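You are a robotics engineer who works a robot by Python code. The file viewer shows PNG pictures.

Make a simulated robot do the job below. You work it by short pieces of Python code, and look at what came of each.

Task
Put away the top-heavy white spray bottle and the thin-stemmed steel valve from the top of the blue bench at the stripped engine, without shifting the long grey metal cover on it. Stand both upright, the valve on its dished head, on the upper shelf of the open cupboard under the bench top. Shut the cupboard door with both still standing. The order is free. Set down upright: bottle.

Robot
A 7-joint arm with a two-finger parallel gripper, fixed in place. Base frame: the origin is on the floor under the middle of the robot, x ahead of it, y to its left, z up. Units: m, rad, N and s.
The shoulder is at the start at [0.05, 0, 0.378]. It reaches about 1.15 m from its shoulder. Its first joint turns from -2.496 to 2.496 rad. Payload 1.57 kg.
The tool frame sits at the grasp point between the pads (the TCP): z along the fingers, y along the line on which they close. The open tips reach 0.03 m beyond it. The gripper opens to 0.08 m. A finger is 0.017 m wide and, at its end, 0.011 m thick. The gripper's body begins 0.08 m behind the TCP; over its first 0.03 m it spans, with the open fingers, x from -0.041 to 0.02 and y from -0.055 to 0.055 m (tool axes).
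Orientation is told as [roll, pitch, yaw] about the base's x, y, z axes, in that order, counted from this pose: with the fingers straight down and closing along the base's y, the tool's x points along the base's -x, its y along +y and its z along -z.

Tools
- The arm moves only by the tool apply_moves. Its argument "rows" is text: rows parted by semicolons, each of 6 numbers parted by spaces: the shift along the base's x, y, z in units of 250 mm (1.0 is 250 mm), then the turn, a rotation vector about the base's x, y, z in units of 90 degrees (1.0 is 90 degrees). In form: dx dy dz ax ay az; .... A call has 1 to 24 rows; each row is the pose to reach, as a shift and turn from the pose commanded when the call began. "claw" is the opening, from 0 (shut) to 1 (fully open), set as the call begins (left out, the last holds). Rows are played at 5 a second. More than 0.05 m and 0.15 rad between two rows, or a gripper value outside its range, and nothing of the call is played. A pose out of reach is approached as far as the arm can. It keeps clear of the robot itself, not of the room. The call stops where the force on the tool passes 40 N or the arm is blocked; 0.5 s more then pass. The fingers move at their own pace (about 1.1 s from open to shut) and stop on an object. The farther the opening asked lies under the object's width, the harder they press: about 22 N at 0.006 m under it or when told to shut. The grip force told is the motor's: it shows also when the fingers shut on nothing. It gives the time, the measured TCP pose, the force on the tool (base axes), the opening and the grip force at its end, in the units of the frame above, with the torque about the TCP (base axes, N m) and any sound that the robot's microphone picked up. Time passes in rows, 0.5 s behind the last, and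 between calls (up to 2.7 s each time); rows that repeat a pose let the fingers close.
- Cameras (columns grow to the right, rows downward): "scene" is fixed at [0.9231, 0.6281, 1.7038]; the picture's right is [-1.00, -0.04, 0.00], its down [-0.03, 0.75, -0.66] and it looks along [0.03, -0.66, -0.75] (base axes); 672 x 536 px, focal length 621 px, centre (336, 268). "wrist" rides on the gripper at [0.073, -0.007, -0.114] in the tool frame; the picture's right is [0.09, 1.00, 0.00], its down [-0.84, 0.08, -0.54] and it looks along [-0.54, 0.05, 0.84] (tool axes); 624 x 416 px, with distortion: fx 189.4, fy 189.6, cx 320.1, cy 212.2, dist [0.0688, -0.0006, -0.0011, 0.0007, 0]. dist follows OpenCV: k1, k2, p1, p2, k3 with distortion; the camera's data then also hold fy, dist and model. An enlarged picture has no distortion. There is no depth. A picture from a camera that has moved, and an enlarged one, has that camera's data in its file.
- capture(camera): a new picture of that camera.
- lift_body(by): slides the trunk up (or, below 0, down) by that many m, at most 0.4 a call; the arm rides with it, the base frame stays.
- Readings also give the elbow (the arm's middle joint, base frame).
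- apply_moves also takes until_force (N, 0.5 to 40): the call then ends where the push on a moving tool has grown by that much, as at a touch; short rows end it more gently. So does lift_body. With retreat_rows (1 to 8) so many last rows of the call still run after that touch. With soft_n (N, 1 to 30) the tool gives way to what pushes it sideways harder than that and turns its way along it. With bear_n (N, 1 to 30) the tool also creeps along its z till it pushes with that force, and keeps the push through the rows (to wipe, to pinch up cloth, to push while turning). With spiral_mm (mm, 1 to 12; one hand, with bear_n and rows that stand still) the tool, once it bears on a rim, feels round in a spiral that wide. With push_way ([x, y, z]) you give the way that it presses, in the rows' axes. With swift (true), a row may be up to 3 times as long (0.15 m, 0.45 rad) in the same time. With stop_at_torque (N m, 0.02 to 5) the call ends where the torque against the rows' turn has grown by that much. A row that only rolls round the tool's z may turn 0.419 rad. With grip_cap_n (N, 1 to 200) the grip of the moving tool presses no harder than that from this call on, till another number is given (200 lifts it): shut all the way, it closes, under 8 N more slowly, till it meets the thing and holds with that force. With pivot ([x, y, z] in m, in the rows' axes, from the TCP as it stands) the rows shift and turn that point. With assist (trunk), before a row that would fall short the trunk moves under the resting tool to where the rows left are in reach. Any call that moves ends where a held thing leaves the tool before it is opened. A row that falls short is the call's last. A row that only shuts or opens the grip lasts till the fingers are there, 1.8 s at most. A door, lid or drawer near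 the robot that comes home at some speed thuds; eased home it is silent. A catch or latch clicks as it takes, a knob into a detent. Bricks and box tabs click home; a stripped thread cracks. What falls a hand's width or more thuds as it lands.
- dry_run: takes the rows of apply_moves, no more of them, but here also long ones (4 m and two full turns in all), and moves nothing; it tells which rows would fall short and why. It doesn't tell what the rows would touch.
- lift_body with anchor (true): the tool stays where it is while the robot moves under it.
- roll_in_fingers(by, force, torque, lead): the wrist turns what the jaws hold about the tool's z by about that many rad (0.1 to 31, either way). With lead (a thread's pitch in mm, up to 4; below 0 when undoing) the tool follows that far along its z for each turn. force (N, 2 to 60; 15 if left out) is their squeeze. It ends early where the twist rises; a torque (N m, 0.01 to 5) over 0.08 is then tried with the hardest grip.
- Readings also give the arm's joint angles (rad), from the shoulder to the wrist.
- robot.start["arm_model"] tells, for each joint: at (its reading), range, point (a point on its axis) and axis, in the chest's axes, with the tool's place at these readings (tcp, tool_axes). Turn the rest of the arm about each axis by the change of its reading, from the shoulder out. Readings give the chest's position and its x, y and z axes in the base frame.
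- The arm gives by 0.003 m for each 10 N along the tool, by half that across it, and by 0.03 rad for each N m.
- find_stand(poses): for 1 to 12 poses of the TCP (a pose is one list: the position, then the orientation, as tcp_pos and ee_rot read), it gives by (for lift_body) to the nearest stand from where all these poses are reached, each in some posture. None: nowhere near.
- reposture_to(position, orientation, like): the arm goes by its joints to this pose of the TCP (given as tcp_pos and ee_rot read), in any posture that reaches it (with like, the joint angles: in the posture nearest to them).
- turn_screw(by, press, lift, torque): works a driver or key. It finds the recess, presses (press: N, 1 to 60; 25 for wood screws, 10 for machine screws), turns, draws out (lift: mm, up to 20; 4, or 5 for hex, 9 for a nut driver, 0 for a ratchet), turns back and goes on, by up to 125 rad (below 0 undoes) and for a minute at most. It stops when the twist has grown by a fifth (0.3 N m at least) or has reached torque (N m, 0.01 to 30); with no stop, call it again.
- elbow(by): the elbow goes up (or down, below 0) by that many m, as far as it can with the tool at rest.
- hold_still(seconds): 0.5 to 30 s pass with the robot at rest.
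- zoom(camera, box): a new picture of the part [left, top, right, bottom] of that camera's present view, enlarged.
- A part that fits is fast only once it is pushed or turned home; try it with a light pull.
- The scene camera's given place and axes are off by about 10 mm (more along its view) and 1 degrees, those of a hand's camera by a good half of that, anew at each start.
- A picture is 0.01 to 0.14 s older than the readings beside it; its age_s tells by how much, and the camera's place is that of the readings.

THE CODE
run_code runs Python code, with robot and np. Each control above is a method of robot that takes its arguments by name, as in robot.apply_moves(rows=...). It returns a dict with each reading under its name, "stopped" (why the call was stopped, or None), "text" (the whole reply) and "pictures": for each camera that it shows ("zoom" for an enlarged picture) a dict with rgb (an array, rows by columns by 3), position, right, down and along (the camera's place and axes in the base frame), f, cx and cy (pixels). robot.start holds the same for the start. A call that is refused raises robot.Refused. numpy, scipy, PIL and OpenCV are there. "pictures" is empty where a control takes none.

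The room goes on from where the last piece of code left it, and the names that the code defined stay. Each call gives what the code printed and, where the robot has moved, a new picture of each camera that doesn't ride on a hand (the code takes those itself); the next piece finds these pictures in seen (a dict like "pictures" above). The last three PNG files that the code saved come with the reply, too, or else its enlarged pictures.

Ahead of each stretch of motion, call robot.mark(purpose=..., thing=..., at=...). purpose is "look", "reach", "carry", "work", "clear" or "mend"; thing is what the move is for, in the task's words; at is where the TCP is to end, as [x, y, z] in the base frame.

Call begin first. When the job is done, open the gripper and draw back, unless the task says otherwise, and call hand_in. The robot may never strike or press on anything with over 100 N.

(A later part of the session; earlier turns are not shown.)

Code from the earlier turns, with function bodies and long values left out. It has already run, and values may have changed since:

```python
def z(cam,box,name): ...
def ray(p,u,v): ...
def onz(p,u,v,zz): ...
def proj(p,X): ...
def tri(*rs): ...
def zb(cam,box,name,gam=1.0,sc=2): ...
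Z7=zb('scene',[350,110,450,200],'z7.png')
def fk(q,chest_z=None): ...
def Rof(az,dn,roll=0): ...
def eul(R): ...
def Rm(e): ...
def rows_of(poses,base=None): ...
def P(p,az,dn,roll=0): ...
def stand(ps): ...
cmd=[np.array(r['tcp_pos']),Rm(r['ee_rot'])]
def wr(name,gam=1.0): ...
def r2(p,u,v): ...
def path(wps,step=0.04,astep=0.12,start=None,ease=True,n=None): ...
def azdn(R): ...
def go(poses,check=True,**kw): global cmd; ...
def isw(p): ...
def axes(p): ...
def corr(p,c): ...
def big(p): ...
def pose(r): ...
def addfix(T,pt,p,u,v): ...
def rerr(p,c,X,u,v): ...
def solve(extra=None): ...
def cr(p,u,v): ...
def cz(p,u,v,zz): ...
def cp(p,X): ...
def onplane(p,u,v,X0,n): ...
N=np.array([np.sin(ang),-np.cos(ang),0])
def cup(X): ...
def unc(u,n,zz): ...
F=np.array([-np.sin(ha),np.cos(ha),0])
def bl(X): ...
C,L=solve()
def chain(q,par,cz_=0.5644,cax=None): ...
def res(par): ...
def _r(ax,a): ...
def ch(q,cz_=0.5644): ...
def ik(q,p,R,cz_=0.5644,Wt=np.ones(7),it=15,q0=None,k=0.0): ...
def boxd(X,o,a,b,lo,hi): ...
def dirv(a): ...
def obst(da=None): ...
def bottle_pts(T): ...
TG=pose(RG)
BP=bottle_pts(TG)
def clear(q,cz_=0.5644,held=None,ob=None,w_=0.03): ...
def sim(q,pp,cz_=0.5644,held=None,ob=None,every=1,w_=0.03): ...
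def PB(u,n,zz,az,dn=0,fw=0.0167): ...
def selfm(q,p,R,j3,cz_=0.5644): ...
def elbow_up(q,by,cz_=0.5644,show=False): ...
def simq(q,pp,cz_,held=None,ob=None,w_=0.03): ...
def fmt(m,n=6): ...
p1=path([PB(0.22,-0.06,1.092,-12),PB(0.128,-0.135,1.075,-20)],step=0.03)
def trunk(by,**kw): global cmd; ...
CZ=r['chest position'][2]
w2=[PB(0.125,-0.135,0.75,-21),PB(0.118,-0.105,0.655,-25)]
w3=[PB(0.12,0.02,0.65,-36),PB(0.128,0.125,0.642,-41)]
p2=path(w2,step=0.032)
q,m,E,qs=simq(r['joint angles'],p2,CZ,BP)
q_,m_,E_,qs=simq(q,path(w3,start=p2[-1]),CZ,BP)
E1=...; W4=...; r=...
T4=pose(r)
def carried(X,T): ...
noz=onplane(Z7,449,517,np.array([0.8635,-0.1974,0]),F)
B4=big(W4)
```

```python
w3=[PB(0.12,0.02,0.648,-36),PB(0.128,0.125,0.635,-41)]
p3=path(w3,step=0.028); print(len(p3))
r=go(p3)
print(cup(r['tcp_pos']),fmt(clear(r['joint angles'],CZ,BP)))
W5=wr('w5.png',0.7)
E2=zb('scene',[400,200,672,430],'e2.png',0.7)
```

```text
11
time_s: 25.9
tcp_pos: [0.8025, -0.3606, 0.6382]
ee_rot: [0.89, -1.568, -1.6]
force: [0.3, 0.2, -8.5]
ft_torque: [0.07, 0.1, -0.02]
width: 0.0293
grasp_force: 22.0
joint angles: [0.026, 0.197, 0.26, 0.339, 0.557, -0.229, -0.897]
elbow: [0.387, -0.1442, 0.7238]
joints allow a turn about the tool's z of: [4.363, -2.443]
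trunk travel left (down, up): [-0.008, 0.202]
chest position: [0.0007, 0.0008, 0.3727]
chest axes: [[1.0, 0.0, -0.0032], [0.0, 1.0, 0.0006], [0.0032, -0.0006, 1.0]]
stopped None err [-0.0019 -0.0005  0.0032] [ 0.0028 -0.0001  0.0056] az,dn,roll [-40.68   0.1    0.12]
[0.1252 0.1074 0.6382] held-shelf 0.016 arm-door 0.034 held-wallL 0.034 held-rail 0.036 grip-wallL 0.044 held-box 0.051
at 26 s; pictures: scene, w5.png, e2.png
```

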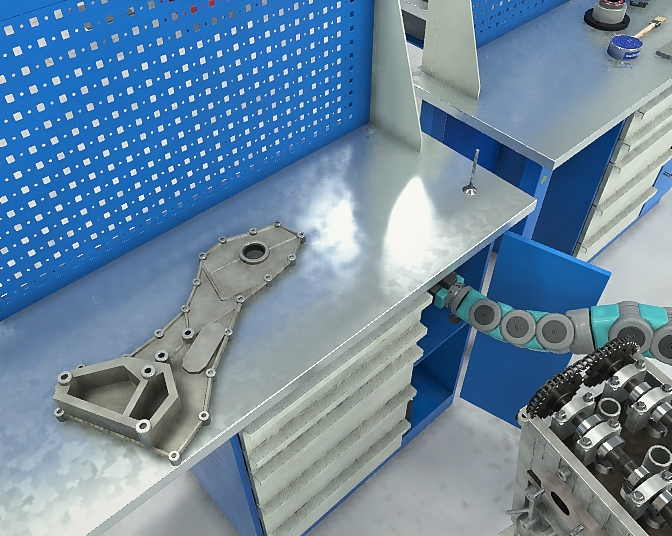

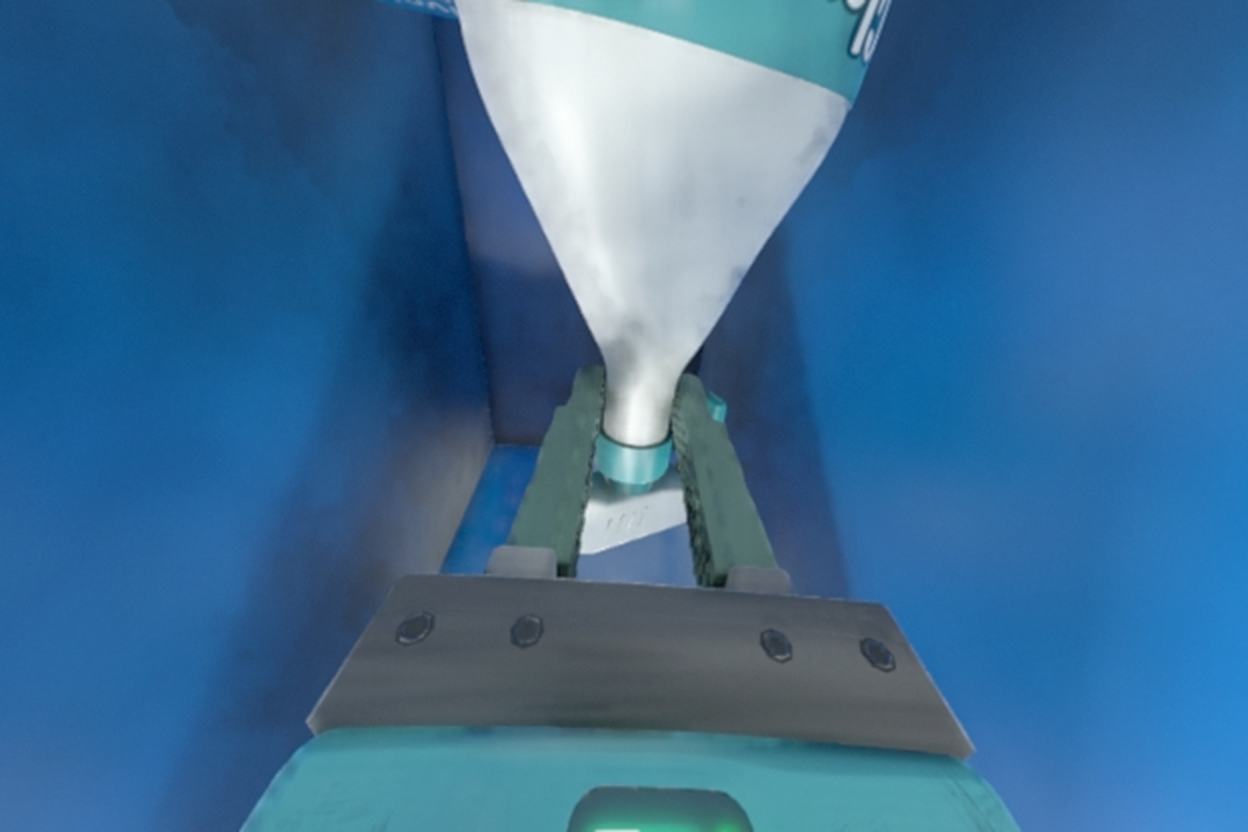

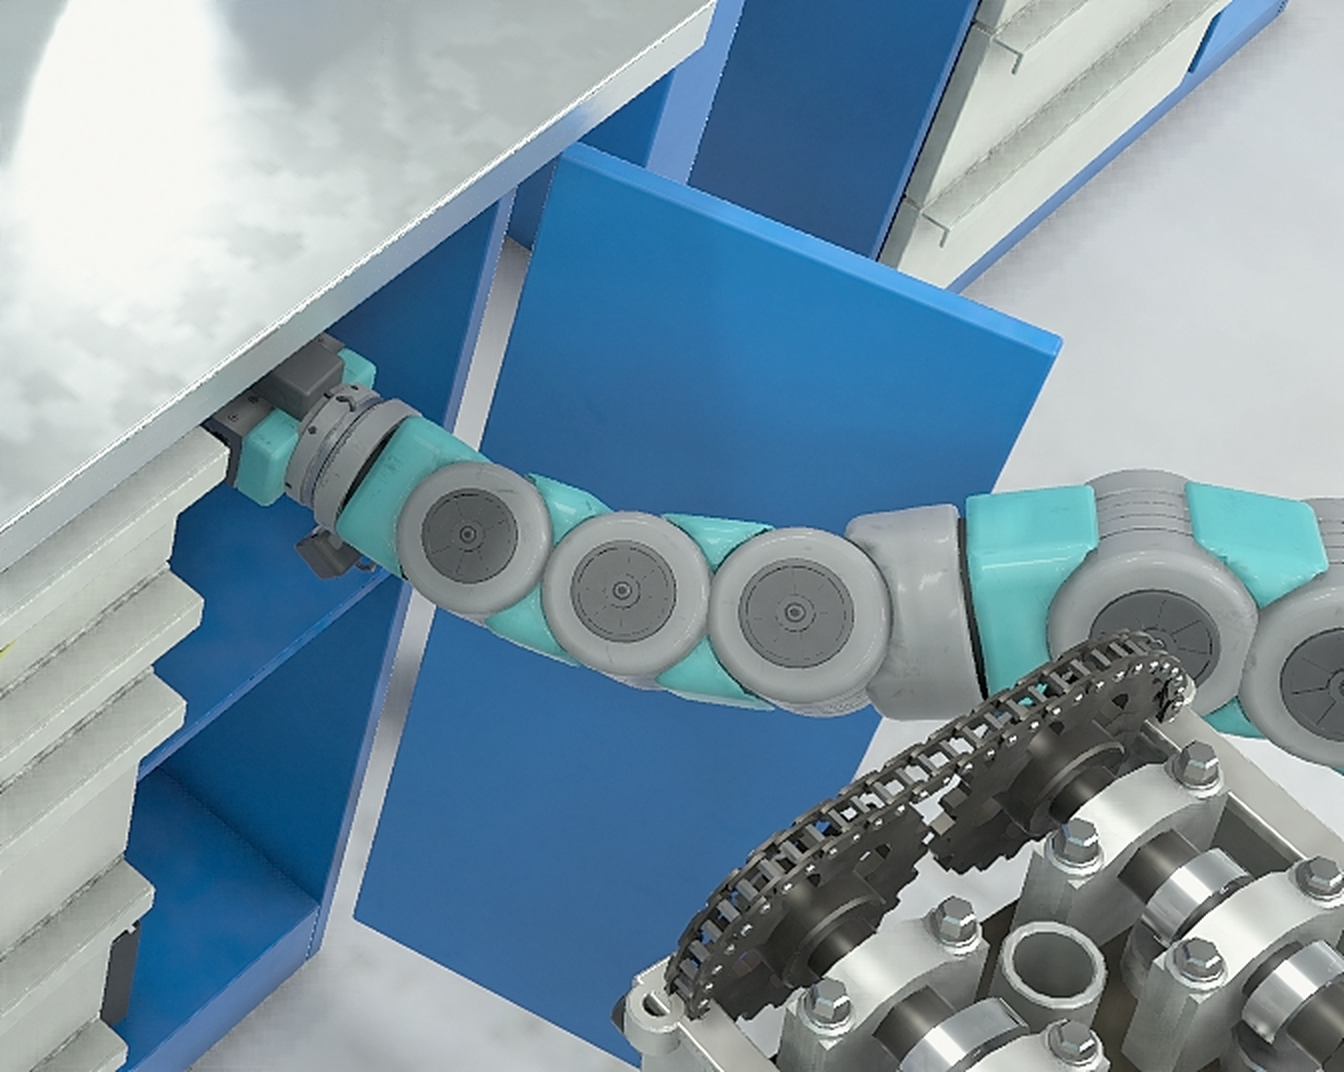

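```python
dz=[0.003,0.006,0.008,0.0095,0.011,0.012,0.013,0.014,0.015,0.016,0.017,0.018,0.019]
r=go([(cmd[0]-[0,0,d],cmd[1]) for d in dz],until_force=5.0)
W6=wr('w6.png',0.8)
```

```text
time_s: 27.9
tcp_pos: [0.8039, -0.3609, 0.6284]
ee_rot: [2.464, -1.568, 3.106]
force: [0.7, 0.2, -3.1]
ft_torque: [0.03, 0.04, -0.02]
width: 0.0293
grasp_force: 21.7
joint angles: [0.026, 0.201, 0.264, 0.344, 0.522, -0.236, -0.866]
elbow: [0.3928, -0.1458, 0.7172]
joints allow a turn about the tool's z of: [4.189, -2.443]
trunk travel left (down, up): [-0.009, 0.201]
chest position: [0.0005, 0.0009, 0.3727]
chest axes: [[1.0, 0.0, -0.0027], [0.0, 1.0, 0.0003], [0.0027, -0.0003, 1.0]]
stopped in row 7: the force on the tool changed by as much as was asked; the commanded pose now lies on the row's line, as far along as the tool got
stopped stopped in row 7: the force on the tool changed by as much as was asked; the commanded pose now lies on the row's line, as far along as the tool got err [-0.0005 -0.0008  0.0124] [-0.0001 -0.0028  0.0024] az,dn,roll [-40.86  -0.12   0.1 ]
at 28 s; pictures: scene, w6.png
```

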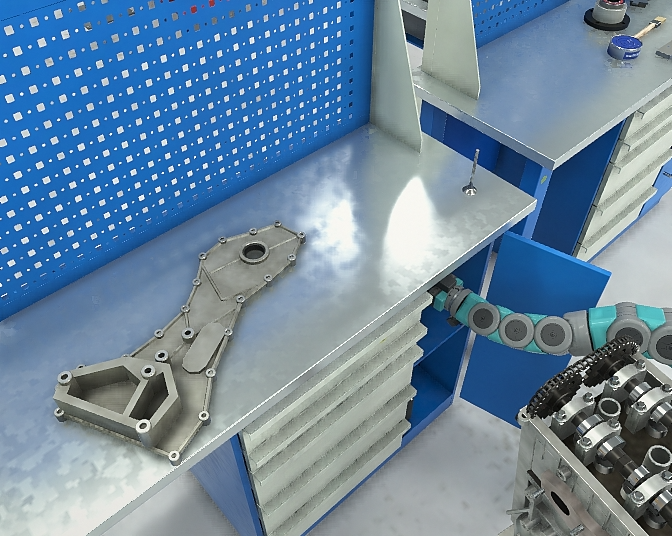

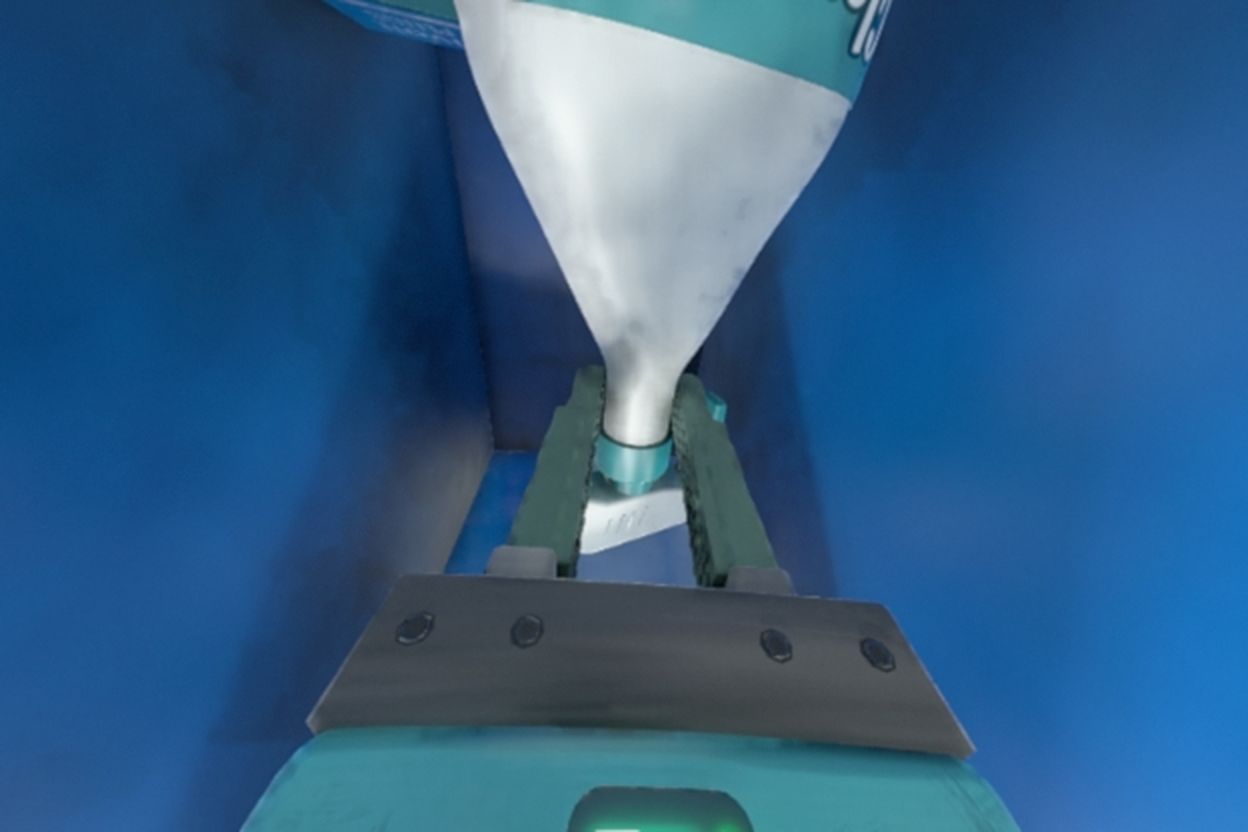

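```python
robot.mark(purpose='clear',thing='white spray bottle',at=[float(x) for x in unc(0.115,-0.125,0.68)])
r=go([(cmd[0]-[0,0,0.0005],cmd[1])]*3,claw=0.56)
F1=zb('wrist',[220,100,420,290],'f1.png',sc=1)
VX=np.array([*L['valve'][:2],0.86]); print(VX)
def PV(X,az,dn,back=0.0,fw=0.017):
    R=Rof(az,dn); return (np.array(X)-fw*R[:,2]-back*dirv(az),R)
zt=cmd[1][:,2]
out=[(cmd[0]-0.06*zt,cmd[1]),PB(0.12,-0.04,0.635,-33),PB(0.118,-0.115,0.69,-24,4)]
po=path(out,step=0.04)
q1,m,E,qs=simq(r['joint angles'],po,CZ,w_=0.045); print(np.round(q1,2),fmt(m))
for up in [0,0.08,0.15,0.19]:
  for dn in [18,25]:
    st=(po[-1][0]+[0,0,up],po[-1][1])
    G=VX+[0,0,0.078]
    w=[PB(0.11,-0.125,0.92,-23,dn*0.7),PV(G+[0,0,0.02],-30,dn,0.10),PV(G,-30,dn,0.05),PV(G,-30,dn),PV(G+[0,0,0.025],-30,dn,0.005)]
    q,m,E,qs=simq(q1,path(w,start=st),CZ+up,w_=0.04); print(up,dn,np.round(q,2),round(E,4),fmt(m))
```

```text
time_s: 29.4
tcp_pos: [0.8031, -0.3605, 0.628]
ee_rot: [2.267, -1.569, -2.979]
force: [0.8, 0.1, 0.2]
mean force: [0.53, 0.16, 0.53]
ft_torque: [-0.01, 0.01, -0.03]
width: 0.0453
grasp_force: 0.1
joint angles: [0.026, 0.201, 0.264, 0.344, 0.52, -0.236, -0.864]
elbow: [0.3928, -0.1458, 0.7172]
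joints allow a turn about the tool's z of: [4.189, -2.443]
trunk travel left (down, up): [-0.009, 0.201]
chest position: [0.0003, 0.0009, 0.3728]
chest axes: [[1.0, -0.0001, -0.0022], [0.0001, 1.0, 0.0001], [0.0022, -0.0001, 1.0]]
stopped None err [-0.0008  0.0004  0.0001] [0.0004 0.001  0.0012] az,dn,roll [-40.79  -0.07   0.08]
[ 0.7016 -0.375   0.86  ]
[ 0.17 -0.03  0.24  0.56  0.47 -0.23 -0.85] arm-door 0.037 grip-wallL 0.041 grip-hand 0.060 grip-wallR 0.062 arm-wallL 0.070 arm-eng 0.071
0 18 [ 0.52  0.36 -0.   -0.25 -0.    0.6   0.  ] 0.0244 arm-door 0.017 grip-top 0.029 grip-door 0.072 grip-rail 0.075 arm-eng 0.075 arm-top 0.085
0 25 [ 0.52  0.27 -0.   -0.11 -0.    0.55  0.  ] 0.0793 grip-top 0.028 grip-rail 0.063 arm-door 0.071 grip-door 0.072 arm-eng 0.074 arm-top 0.089
0.08 18 [ 1.31  0.15 -0.32  0.04  0.68  0.34  0.07] 0.0 grip-top 0.028 grip-door 0.075 arm-eng 0.077 arm-door 0.080 grip-rail 0.085 arm-top 0.095
0.08 25 [ 0.85  0.25 -0.14 -0.06  0.21  0.48  0.1 ] 0.0 grip-top 0.028 grip-door 0.075 arm-eng 0.076 arm-door 0.081 grip-rail 0.085 grip-hand 0.110
0.15 18 [ 1.12  0.08 -0.31  0.21  0.91  0.22 -0.28] 0.0 grip-top 0.027 arm-eng 0.078 grip-rail 0.088 arm-top 0.095 grip-door 0.102 arm-door 0.118
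0.15 25 [ 1.27  0.12 -0.33  0.12  0.8   0.32 -0.06] 0.0 grip-top 0.027 arm-eng 0.077 grip-rail 0.088 grip-door 0.102 arm-top 0.110 arm-door 0.120
0.19 18 [ 0.98  0.08 -0.28  0.28  0.96  0.17 -0.44] 0.0 grip-top 0.037 arm-eng 0.078 grip-rail 0.092 arm-top 0.095 grip-door 0.114 grip-eng 0.139
0.19 25 [ 1.16  0.09 -0.33  0.2   0.88  0.27 -0.22] 0.0 grip-top 0.033 arm-eng 0.078 grip-rail 0.091 arm-top 0.110 grip-door 0.112 grip-eng 0.139
at 29 s; pictures: scene, f1.png
```

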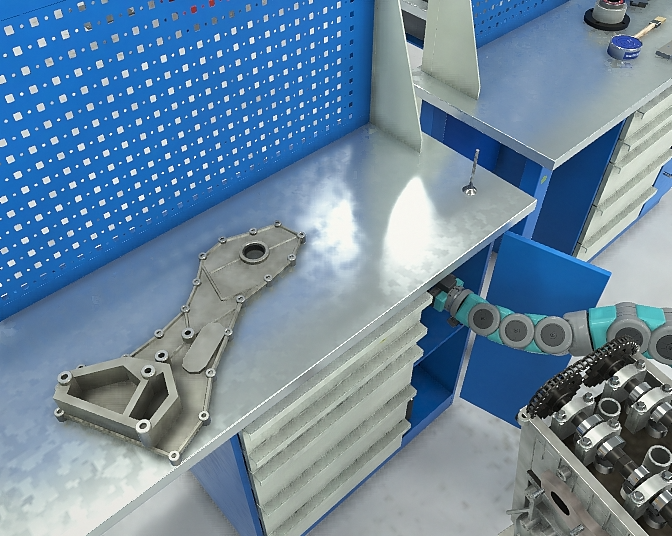

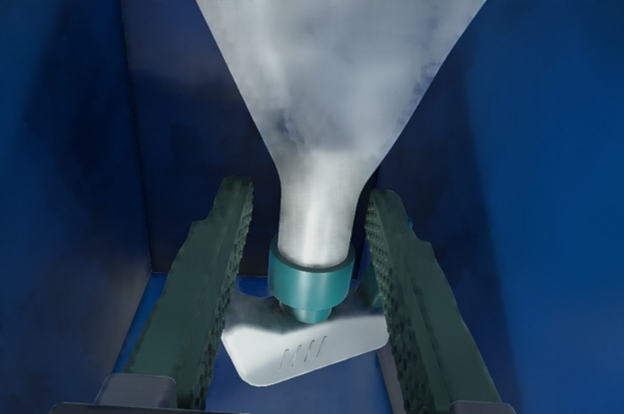

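```python
out=[(cmd[0]-0.03*zt,cmd[1]),(cmd[0]-0.07*zt,cmd[1]),PB(0.12,-0.045,0.635,-33,6),PB(0.118,-0.118,0.69,-24,18)]
po=path(out,step=0.04)
q1,m,E,qs=simq(r['joint angles'],po,CZ,w_=0.045); print(len(po),np.round(q1,2),E,fmt(m))
if min(m.values())>0.025:
    r=go(po)
    W7=wr('w7.png',0.7)
    F2=zb('wrist',[130,0,430,290],'f2.png',0.7)
```

```text
9 [ 0.33 -0.02 -0.08  0.49  1.25 -0.01 -1.08] 2.563086529079383e-10 arm-door 0.037 grip-wallL 0.041 grip-hand 0.060 grip-wallR 0.062 arm-eng 0.068 arm-wallL 0.070
time_s: 31.7
tcp_pos: [0.6223, -0.1976, 0.6935]
ee_rot: [-0.018, -1.254, -0.407]
force: [0.5, 1.2, -0.3]
ft_torque: [0.0, 0.0, 0.0]
width: 0.0453
grasp_force: 0.0
joint angles: [0.339, -0.023, -0.093, 0.492, 1.319, -0.003, -1.126]
elbow: [0.1916, -0.0076, 0.8499]
joints allow a turn about the tool's z of: [4.887, -5.236]
trunk travel left (down, up): [-0.009, 0.201]
chest position: [0.0004, 0.0004, 0.3722]
chest axes: [[1.0, 0.0003, -0.0008], [-0.0003, 1.0, -0.0007], [0.0008, 0.0007, 1.0]]
stopped None err [-0.0012  0.0023 -0.0017] [-0.0041  0.0047 -0.0052] az,dn,roll [-24.4   18.15  -0.32]
at 32 s; pictures: scene, w7.png, f2.png
```

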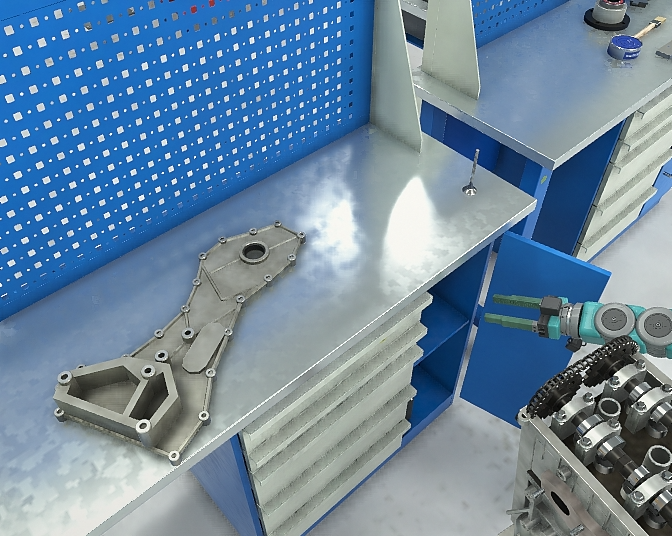

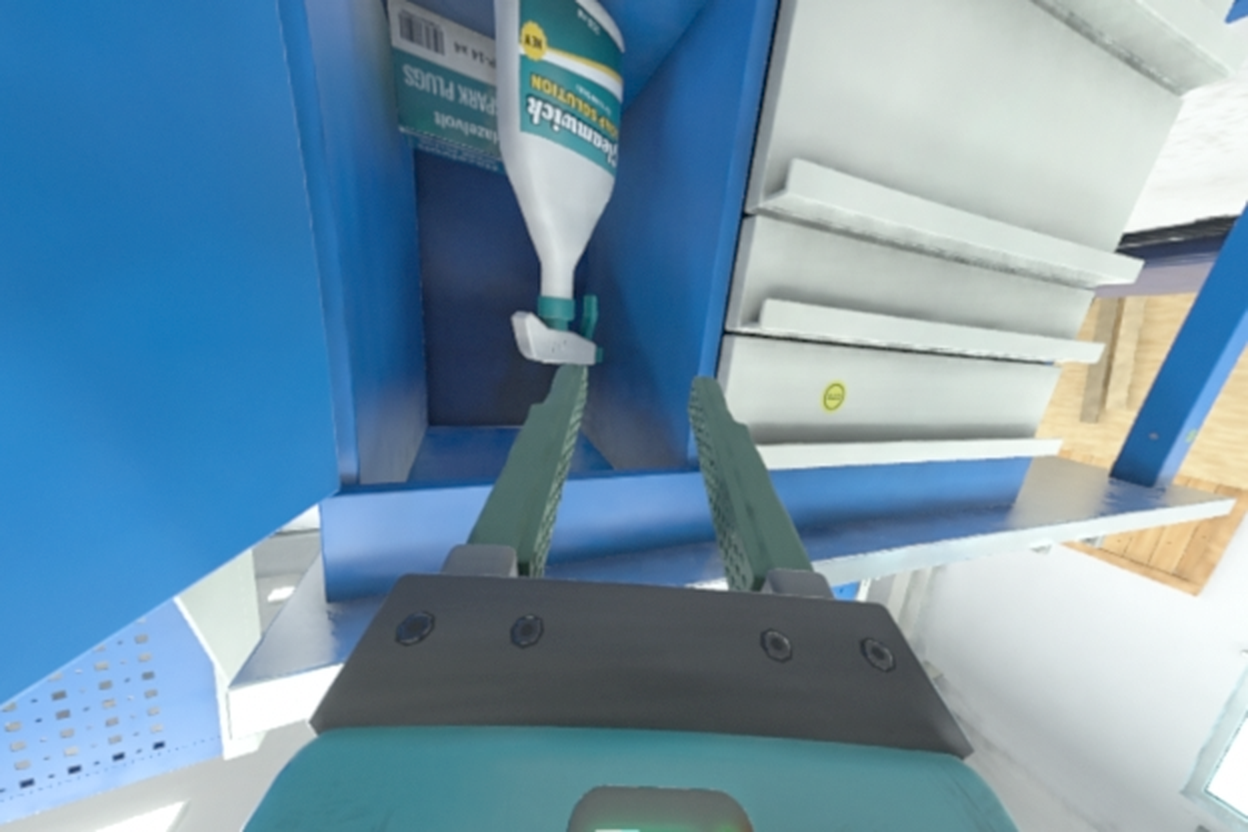

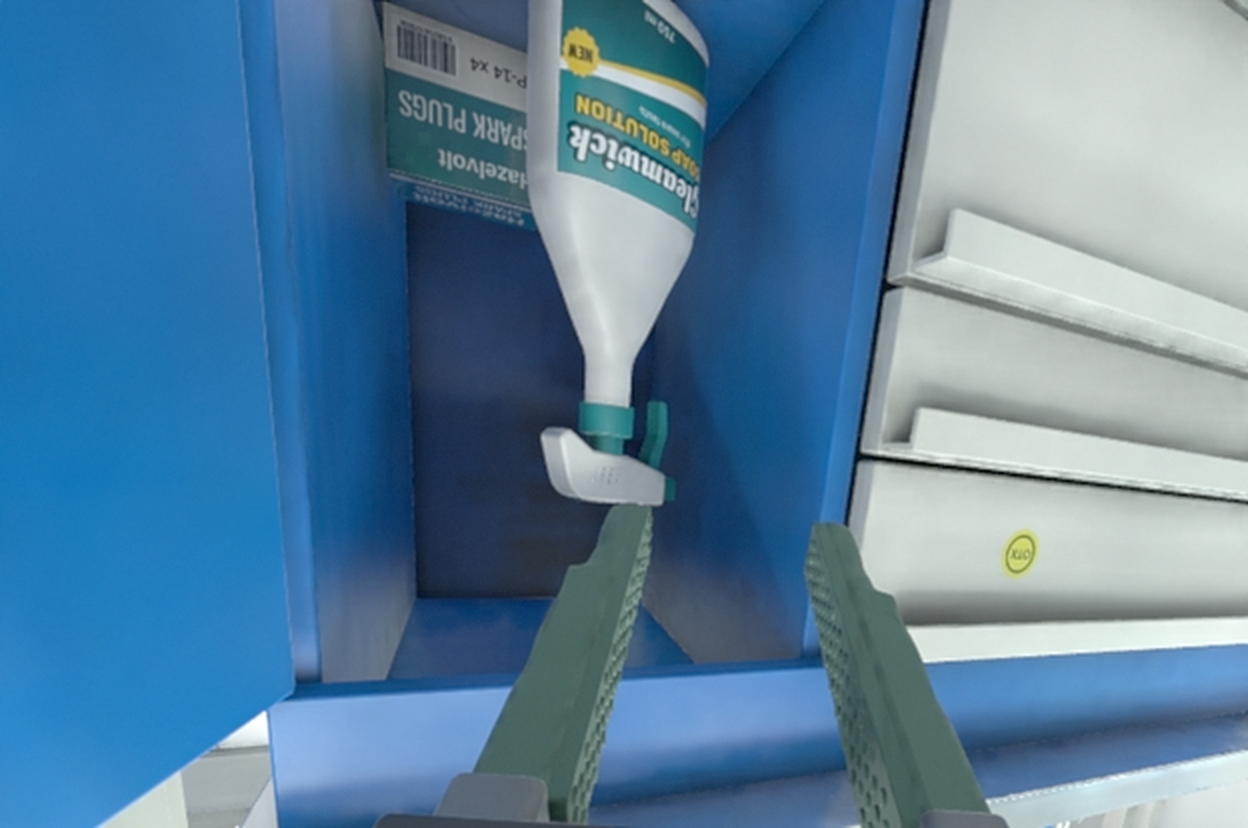

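```python
BC=unc(0.1264,0.124,0)
def obst2(da=None):
    o=obst(da); o['bottle']=(BC,dirv(15.8),dirv(105.8),(-0.055,-0.029,0.43),(0.058,0.029,0.705)); return o
G=VX+[0,0,0.078]; SH=0.4325
VP=unc(0.13,0.045,SH+0.078)
q1=np.array(r['joint angles'])
for dq5 in [0,0.25]:
 for dn in [22]:
  for down in [0.0,0.1,0.19]:
    up=0.19
    st=(cmd[0]+[0,0,up],cmd[1])
    w=[PB(0.105,-0.11,0.935,-25,20),PV(G+[0,0,0.008],-30,dn,0.09),PV(G,-30,dn,0.05),PV(G,-30,dn)]
    pa=path(w,start=st)
    q,m,E,qs=simq(q1+np.array([0,0,0,0,dq5,0,-dq5]),pa,CZ+up,w_=0.04)
    if down==0: print('grasp',dn,np.round(q,2),round(E,4),fmt(m))
    pb=path([PV(G+[0,0,0.025],-30,dn,0.005),PV(unc(0.09,-0.06,0.97),-27,dn),PV(unc(0.125,-0.115,0.955),-24,dn)],start=pa[-1])
    q,m,E,qs=simq(q,pb,CZ+up,w_=0.006)
    st=(pb[-1][0]-[0,0,down],pb[-1][1])
    pc=path([PV(unc(0.125,-0.11,0.68),-24,dn),PV(unc(0.125,-0.06,0.56),-28,dn),PV(VP+[0,0,0.012],-36,dn),PV(VP,-36,dn)],start=st)
    q,m,E,qs=simq(q,pc,CZ+up-down,ob=obst2(),w_=0.02)
    print(dq5,down,np.round(q,2),'max',np.round(np.abs(qs).max(0),2),round(E,4),fmt(m))
```

```text
grasp 22 [ 1.18  0.07 -0.38  0.24  1.14  0.22 -0.4 ] 0.0 grip-top 0.039 arm-eng 0.069 grip-rail 0.092 arm-top 0.102 grip-door 0.135 grip-eng 0.144
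0 0.0 [ 0.9   0.2  -0.63  0.36  2.86  0.04 -1.75] max [0.9  0.2  0.63 0.59 2.86 0.24 1.75] 0.0487 arm-eng -0.009 grip-bottle 0.012 grip-top 0.027 grip-wallL 0.053 grip-wallR 0.062 grip-hand 0.063
0 0.1 [ 0.86  0.15 -0.63  0.37  2.86  0.05 -1.7 ] max [0.86 0.15 0.63 0.55 2.86 0.22 1.7 ] 0.0094 arm-eng -0.006 grip-bottle 0.015 grip-top 0.027 grip-wallL 0.058 grip-hand 0.062 grip-wallR 0.066
0 0.19 [ 0.76  0.14 -0.48  0.38  2.34  0.02 -1.43] max [0.81 0.14 0.5  0.5  2.36 0.22 1.47] 0.0 arm-eng 0.010 grip-bottle 0.015 grip-wallL 0.059 grip-hand 0.062 grip-wallR 0.067 grip-shelf 0.067
grasp 22 [-0.25  0.06  0.42  0.23  1.87 -0.24 -2.73] 0.0 grip-top 0.039 arm-eng 0.076 grip-rail 0.092 arm-top 0.102 grip-door 0.135 grip-eng 0.144
0.25 0.0 [-0.13  0.23  0.58  0.42  0.18 -0.28 -0.92] max [0.26 0.23 0.58 0.61 1.77 0.34 2.2 ] 0.0 arm-door 0.003 grip-bottle 0.015 grip-top 0.027 grip-wallL 0.059 grip-hand 0.062 grip-wallR 0.067
0.25 0.1 [-0.04  0.18  0.45  0.43  0.5  -0.25 -1.05] max [0.26 0.18 0.45 0.56 1.77 0.28 2.2 ] 0.0 arm-door 0.015 grip-bottle 0.015 grip-top 0.027 grip-wallL 0.059 grip-hand 0.062 grip-wallR 0.067
0.25 0.19 [ 0.07  0.16  0.25  0.41  0.9  -0.19 -1.15] max [0.25 0.16 0.27 0.51 1.77 0.23 2.2 ] 0.0 grip-bottle 0.015 arm-door 0.039 grip-wallL 0.059 grip-hand 0.062 grip-wallR 0.067 grip-shelf 0.067
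at 32 s; pictures: none, as the robot has not moved
```

```python
print([fmt(clear(q1,CZ+u_,w_=0.045),2) for u_ in (0.05,0.1,0.15,0.19)])
robot.mark(purpose='reach',thing='steel valve',at=[float(x) for x in PV(G,-30,22)[0]])
r=trunk(0.19); CZ=r['chest position'][2]
q1=np.array(r['joint angles'])
W8=wr('w8.png',0.8)
def trial(q1,a1,ag,ab,af,dn=22,down=0.19,pr=True):
    w=[PB(0.105,-0.11,0.935,a1,20),PV(G+[0,0,0.008],ag,dn,0.09),PV(G,ag,dn,0.05),PV(G,ag,dn)]
    pa=path(w)
    qg,m0,E0,qs=simq(q1,pa,CZ,w_=0.04)
    pb=path([PV(G+[0,0,0.025],ag,dn,0.005),PV(unc(0.09,-0.06,0.97),(ag+ab)/2,dn),PV(unc(0.12,-0.115,0.955),ab,dn)],start=pa[-1])
    q,m1,E1,qs=simq(qg,pb,CZ,w_=0.006)
    st=(pb[-1][0]-[0,0,down],pb[-1][1])
    pc=path([PV(unc(0.12,-0.11,0.68),ab,dn),PV(unc(0.12,-0.06,0.56),(2*ab+af)/3,dn),PV(VP+[0,0,0.012],af,dn),PV(VP,af,dn)],start=st)
    q,m,E,qs=simq(q,pc,CZ-down,ob=obst2(),w_=0.02)
    print(a1,ag,ab,af,np.round(qg,2),np.round(q,2),round(max(E,E0,E1),4),'%.3f'%min(m0.values()),'eng %.3f door %.3f'%(min(m['arm-eng'],m0['arm-eng'],m1['arm-eng']),m['arm-door']))
for a1,ag in [(-20,-27),(-25,-30),(-30,-36)]:
    for ab,af in [(-18,-28),(-24,-36)]:
        trial(q1,a1,ag,ab,af)
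```

```text
['arm-eng 0.070 grip-door 0.075', 'grip-top 0.048 arm-eng 0.070', 'grip-top 0.028 arm-eng 0.070', 'grip-top 0.034 arm-eng 0.070']
time_s: 34.5
tcp_pos: [0.6222, -0.1975, 0.884]
ee_rot: [-0.008, -1.251, -0.411]
force: [0.3, 0.5, 0.1]
ft_torque: [0.01, 0.0, 0.01]
width: 0.0453
grasp_force: 0.0
joint angles: [0.332, -0.023, -0.08, 0.494, 1.281, -0.007, -1.107]
elbow: [0.1914, -0.0116, 1.0397]
trunk travel left (down, up): [-0.199, 0.011]
chest position: [0.0005, 0.0008, 0.5631]
chest axes: [[1.0, -0.0001, -0.0007], [0.0001, 1.0, -0.0007], [0.0007, 0.0007, 1.0]]
err [-0.0013  0.0024 -0.0012] None
-20 -27 -18 -28 [ 1.11  0.08 -0.33  0.26  1.14  0.22 -0.52] [-0.03  0.13  0.45  0.4   0.71 -0.17 -1.41] 0.0 0.039 eng 0.076 door 0.001
-20 -27 -24 -36 [ 1.11  0.08 -0.33  0.26  1.14  0.22 -0.52] [ 0.05  0.16  0.28  0.41  0.88 -0.19 -1.17] 0.0 0.039 eng 0.063 door 0.036
-25 -30 -18 -28 [ 1.17  0.07 -0.38  0.24  1.14  0.22 -0.41] [ 0.76  0.13 -0.43  0.4   2.54  0.09 -1.79] 0.0 0.039 eng 0.036 door 0.041
-25 -30 -24 -36 [ 1.17  0.07 -0.38  0.24  1.14  0.22 -0.41] [ 0.06  0.16  0.26  0.41  0.89 -0.19 -1.15] 0.0 0.039 eng 0.062 door 0.037
-30 -36 -18 -28 [ 1.31  0.05 -0.45  0.21  1.1   0.23 -0.15] [ 0.76  0.13 -0.43  0.4   2.54  0.09 -1.78] 0.0 0.040 eng 0.036 door 0.041
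-30 -36 -24 -36 [ 1.31  0.05 -0.45  0.21  1.1   0.23 -0.15] [ 0.75  0.14 -0.48  0.38  2.39  0.02 -1.48] 0.0 0.040 eng 0.010 door 0.065
at 34 s; pictures: scene, w8.png
```

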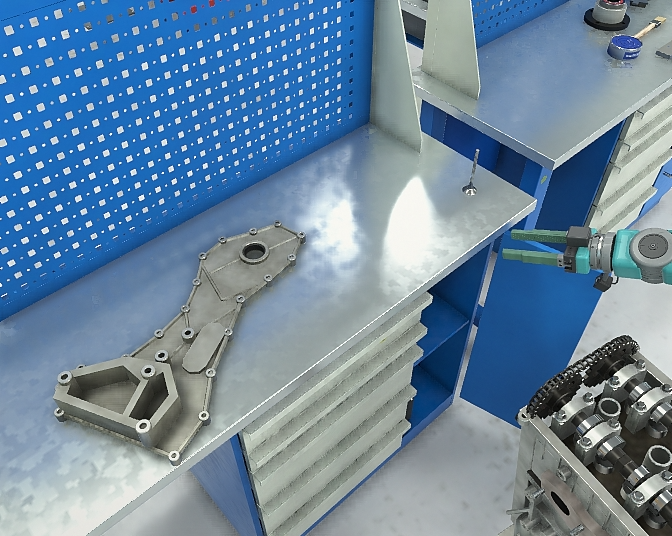

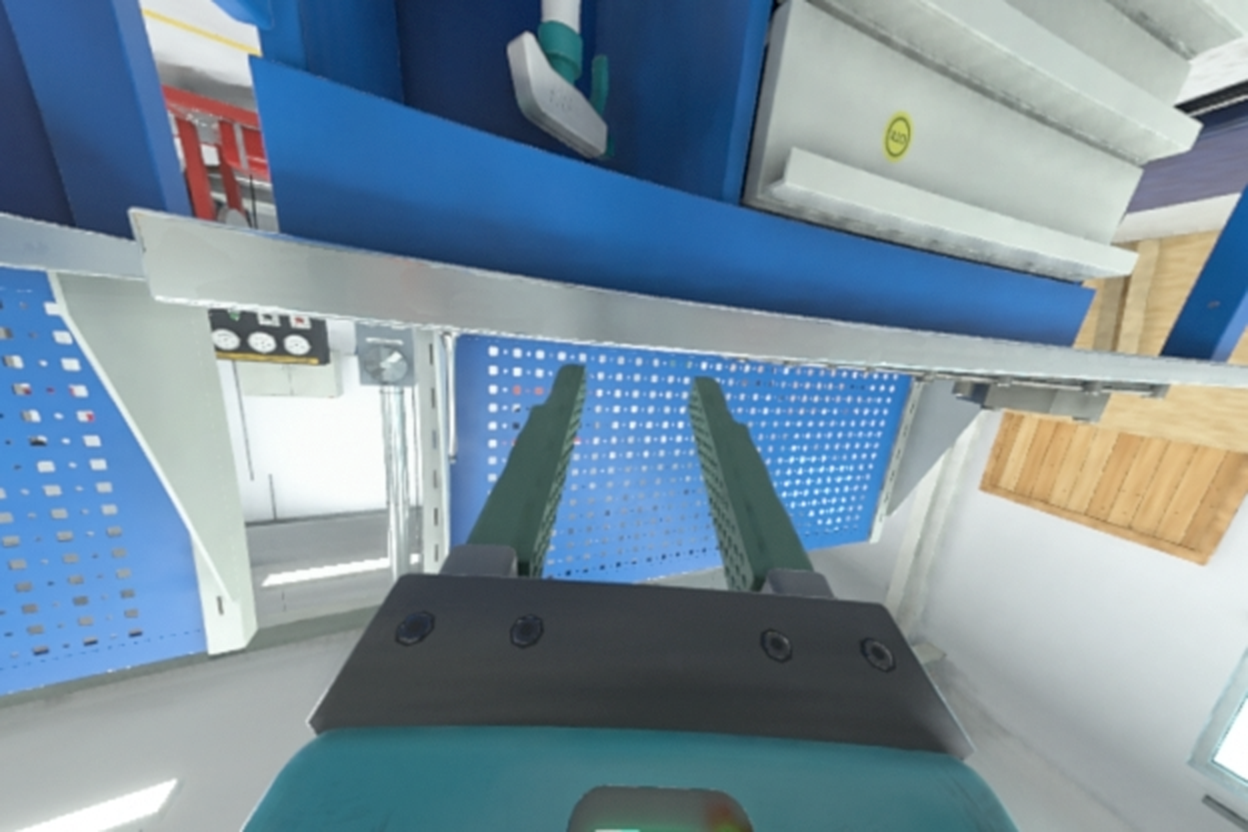

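```python
ag=-27; dn=22
w=[PB(0.10,-0.10,0.93,-22,20),PV(G+[0,0,0.006],ag,dn,0.085),PV(G,ag,dn,0.04)]
pa=path(w,step=0.035)
qg,m0,E0,qs=simq(q1,pa,CZ,w_=0.04); print(len(pa),np.round(qg,2),fmt(m0))
r=go(pa,claw=0.4)
R5=r
G1=zb('wrist',[220,50,420,260],'g1.png')
G2=zb('scene',[440,130,560,226],'g2.png')
```

```text
8 [ 1.01  0.05 -0.29  0.32  1.21  0.21 -0.68] grip-top 0.036 arm-eng 0.076 grip-rail 0.092 arm-top 0.113 grip-door 0.130 grip-eng 0.147
time_s: 36.5
tcp_pos: [0.6511, -0.3476, 0.944]
ee_rot: [-0.01, -1.183, -0.463]
force: [0.0, 0.6, 0.0]
ft_torque: [0.02, 0.03, 0.01]
width: 0.0325
grasp_force: 0.0
joint angles: [0.983, 0.045, -0.274, 0.323, 1.164, 0.202, -0.674]
elbow: [0.2688, -0.068, 1.0301]
joints allow a turn about the tool's z of: [3.665, -3.316]
trunk travel left (down, up): [-0.199, 0.011]
chest position: [0.0008, 0.0004, 0.5635]
chest axes: [[1.0, 0.0, -0.0012], [0.0, 1.0, -0.0001], [0.0012, 0.0001, 1.0]]
stopped None err [-0.0009  0.0021 -0.0004] [-0.0016  0.0051 -0.001 ] az,dn,roll [-27.15  22.22  -0.22]
at 37 s; pictures: scene, g1.png, g2.png
```

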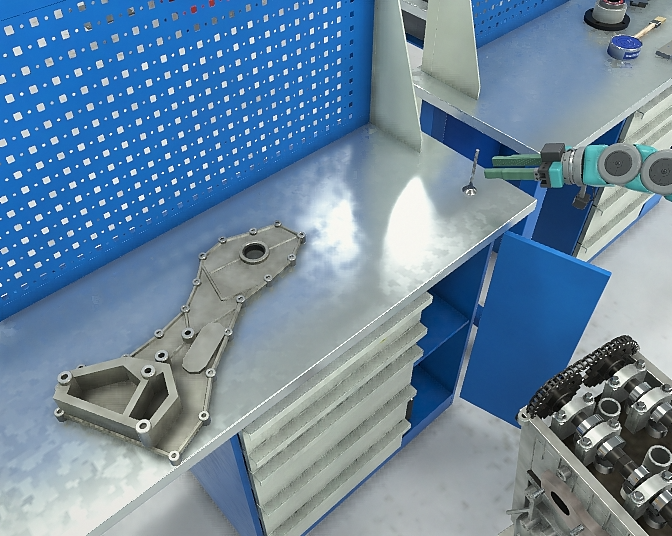

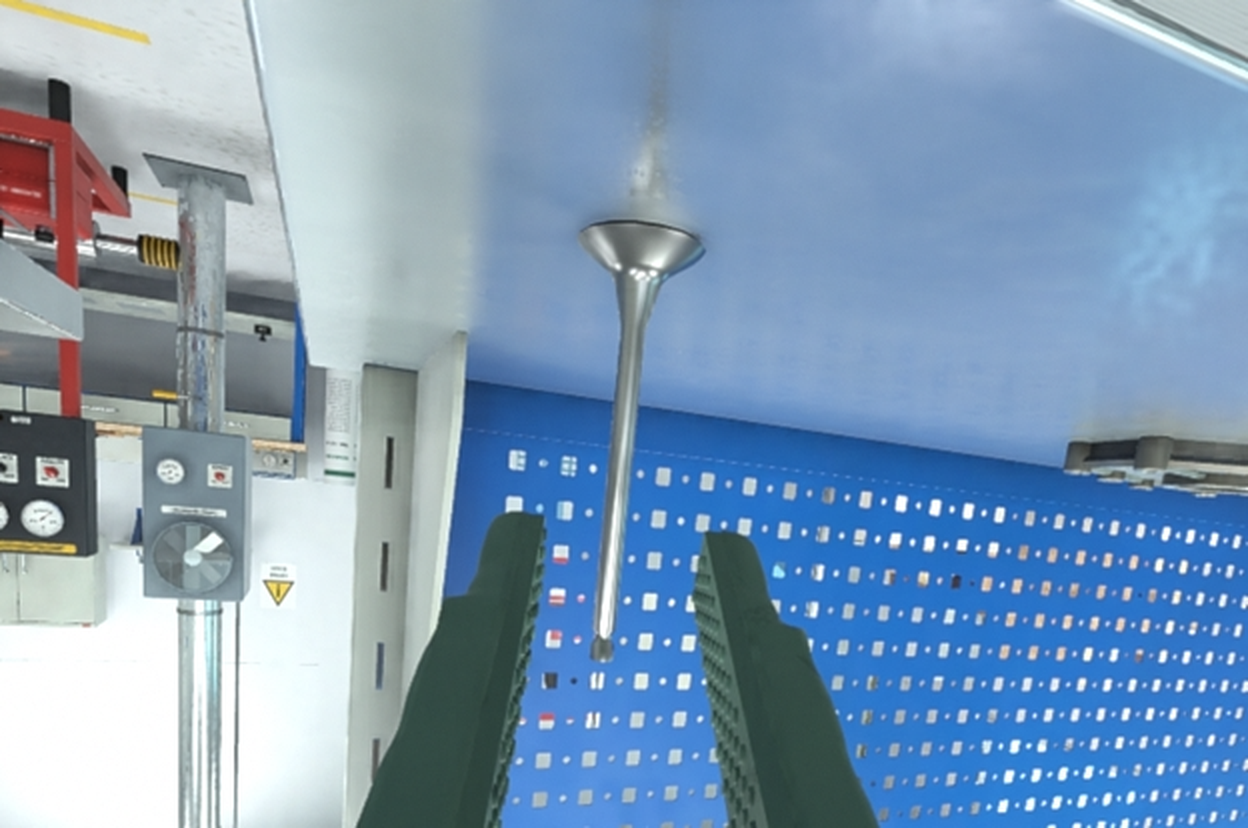

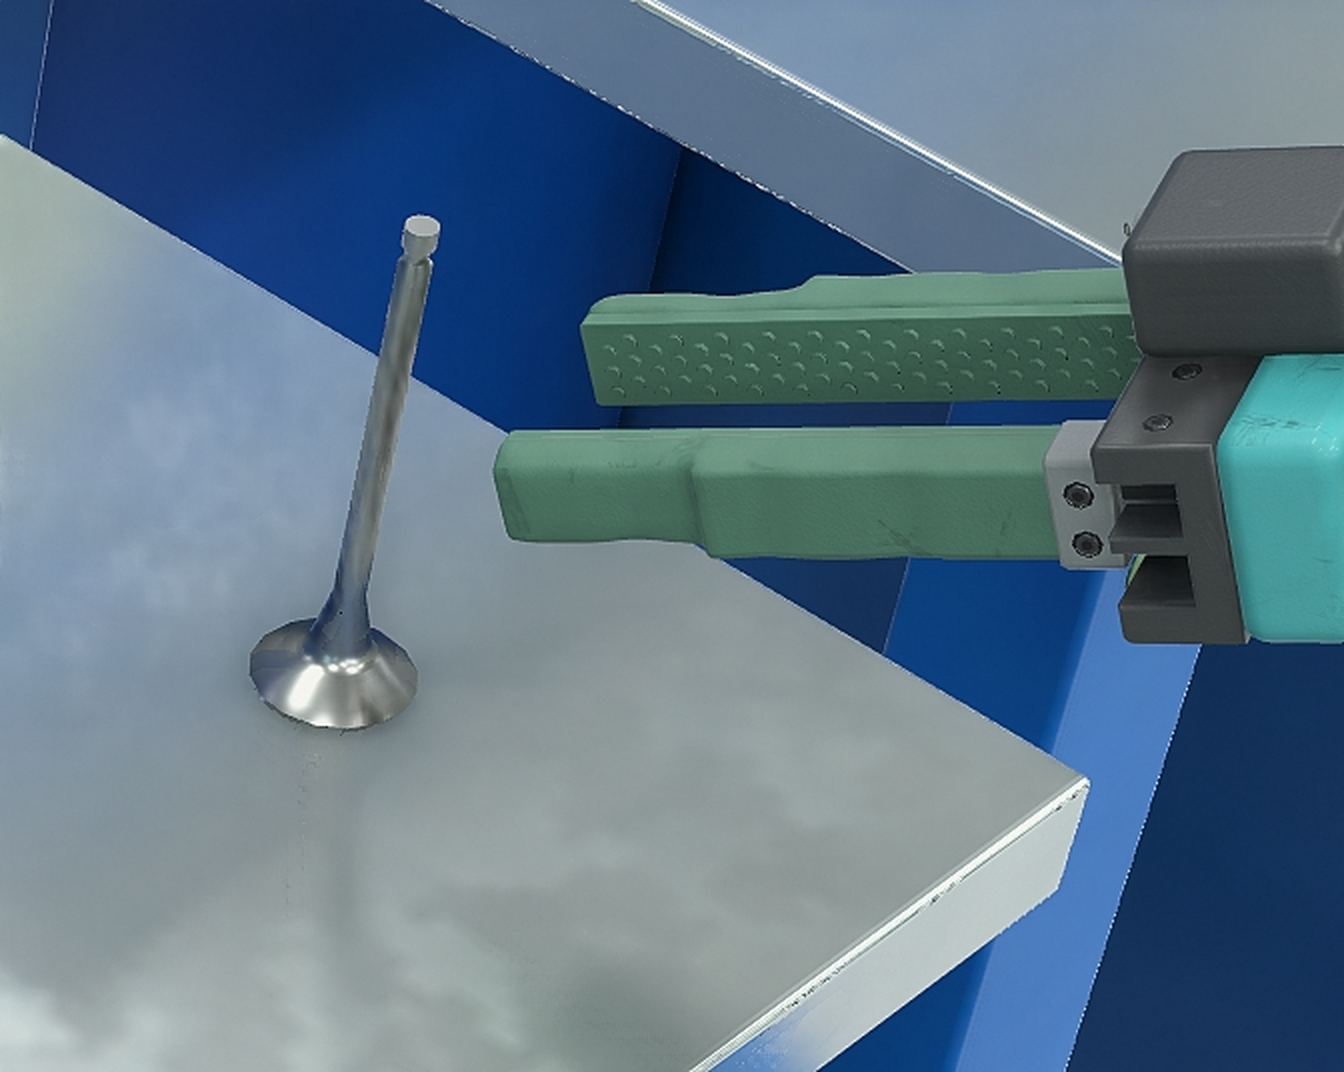

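```python
vb=tri(cr(G1,642,243),cr(G2,333,673)); vt=tri(cr(G1,601,661),cr(G2,422,226)); print(vb,vt)
T5=pose(R5); print('in tool',T5[1].T@(vb[0]-T5[0]),T5[1].T@(vt[0]-T5[0]))
Vxy=(vb[0]+vt[0])/2
G=np.array([Vxy[0],Vxy[1],0.86+0.076])
if np.linalg.norm((G-VX)[:2])<0.005:
    tp,tR=PV(G,ag,dn)
    off=T5[0]-cmd[0]
    r=go(path([(tp-off,tR)],step=0.016))
    T6=pose(r); print('stem in tool',T6[1].T@(G-T6[0]))
    G3=zb('wrist',[220,50,420,260],'g3.png')
```

```text
(array([ 0.7019, -0.3742,  0.8619]), [0.0003070120979149215, 0.00030701209791500033]) (array([ 0.7018, -0.3741,  0.9633]), [0.0005353139701845004, 0.0005353139701846377])
in tool [ 0.0543 -0.0003  0.0841] [-0.0395 -0.0006  0.0456]
time_s: 37.9
tcp_pos: [0.6879, -0.3678, 0.9421]
ee_rot: [-0.006, -1.181, -0.465]
force: [0.7, 0.0, -0.2]
ft_torque: [0.0, -0.02, 0.04]
width: 0.0325
grasp_force: 0.1
joint angles: [1.07, 0.084, -0.311, 0.264, 1.094, 0.211, -0.522]
elbow: [0.2992, -0.1005, 1.0153]
joints allow a turn about the tool's z of: [3.491, -2.618]
trunk travel left (down, up): [-0.199, 0.011]
chest position: [0.0009, 0.0003, 0.5635]
chest axes: [[1.0, 0.0, -0.0015], [0.0, 1.0, 0.0002], [0.0015, -0.0002, 1.0]]
stopped None err [-0.0007  0.0013 -0.0006] [0.0006 0.0062 0.0007] az,dn,roll [-27.01  22.33  -0.13]
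stem in tool [-0.0002  0.0007  0.0165]
at 38 s; pictures: scene, g3.png
```

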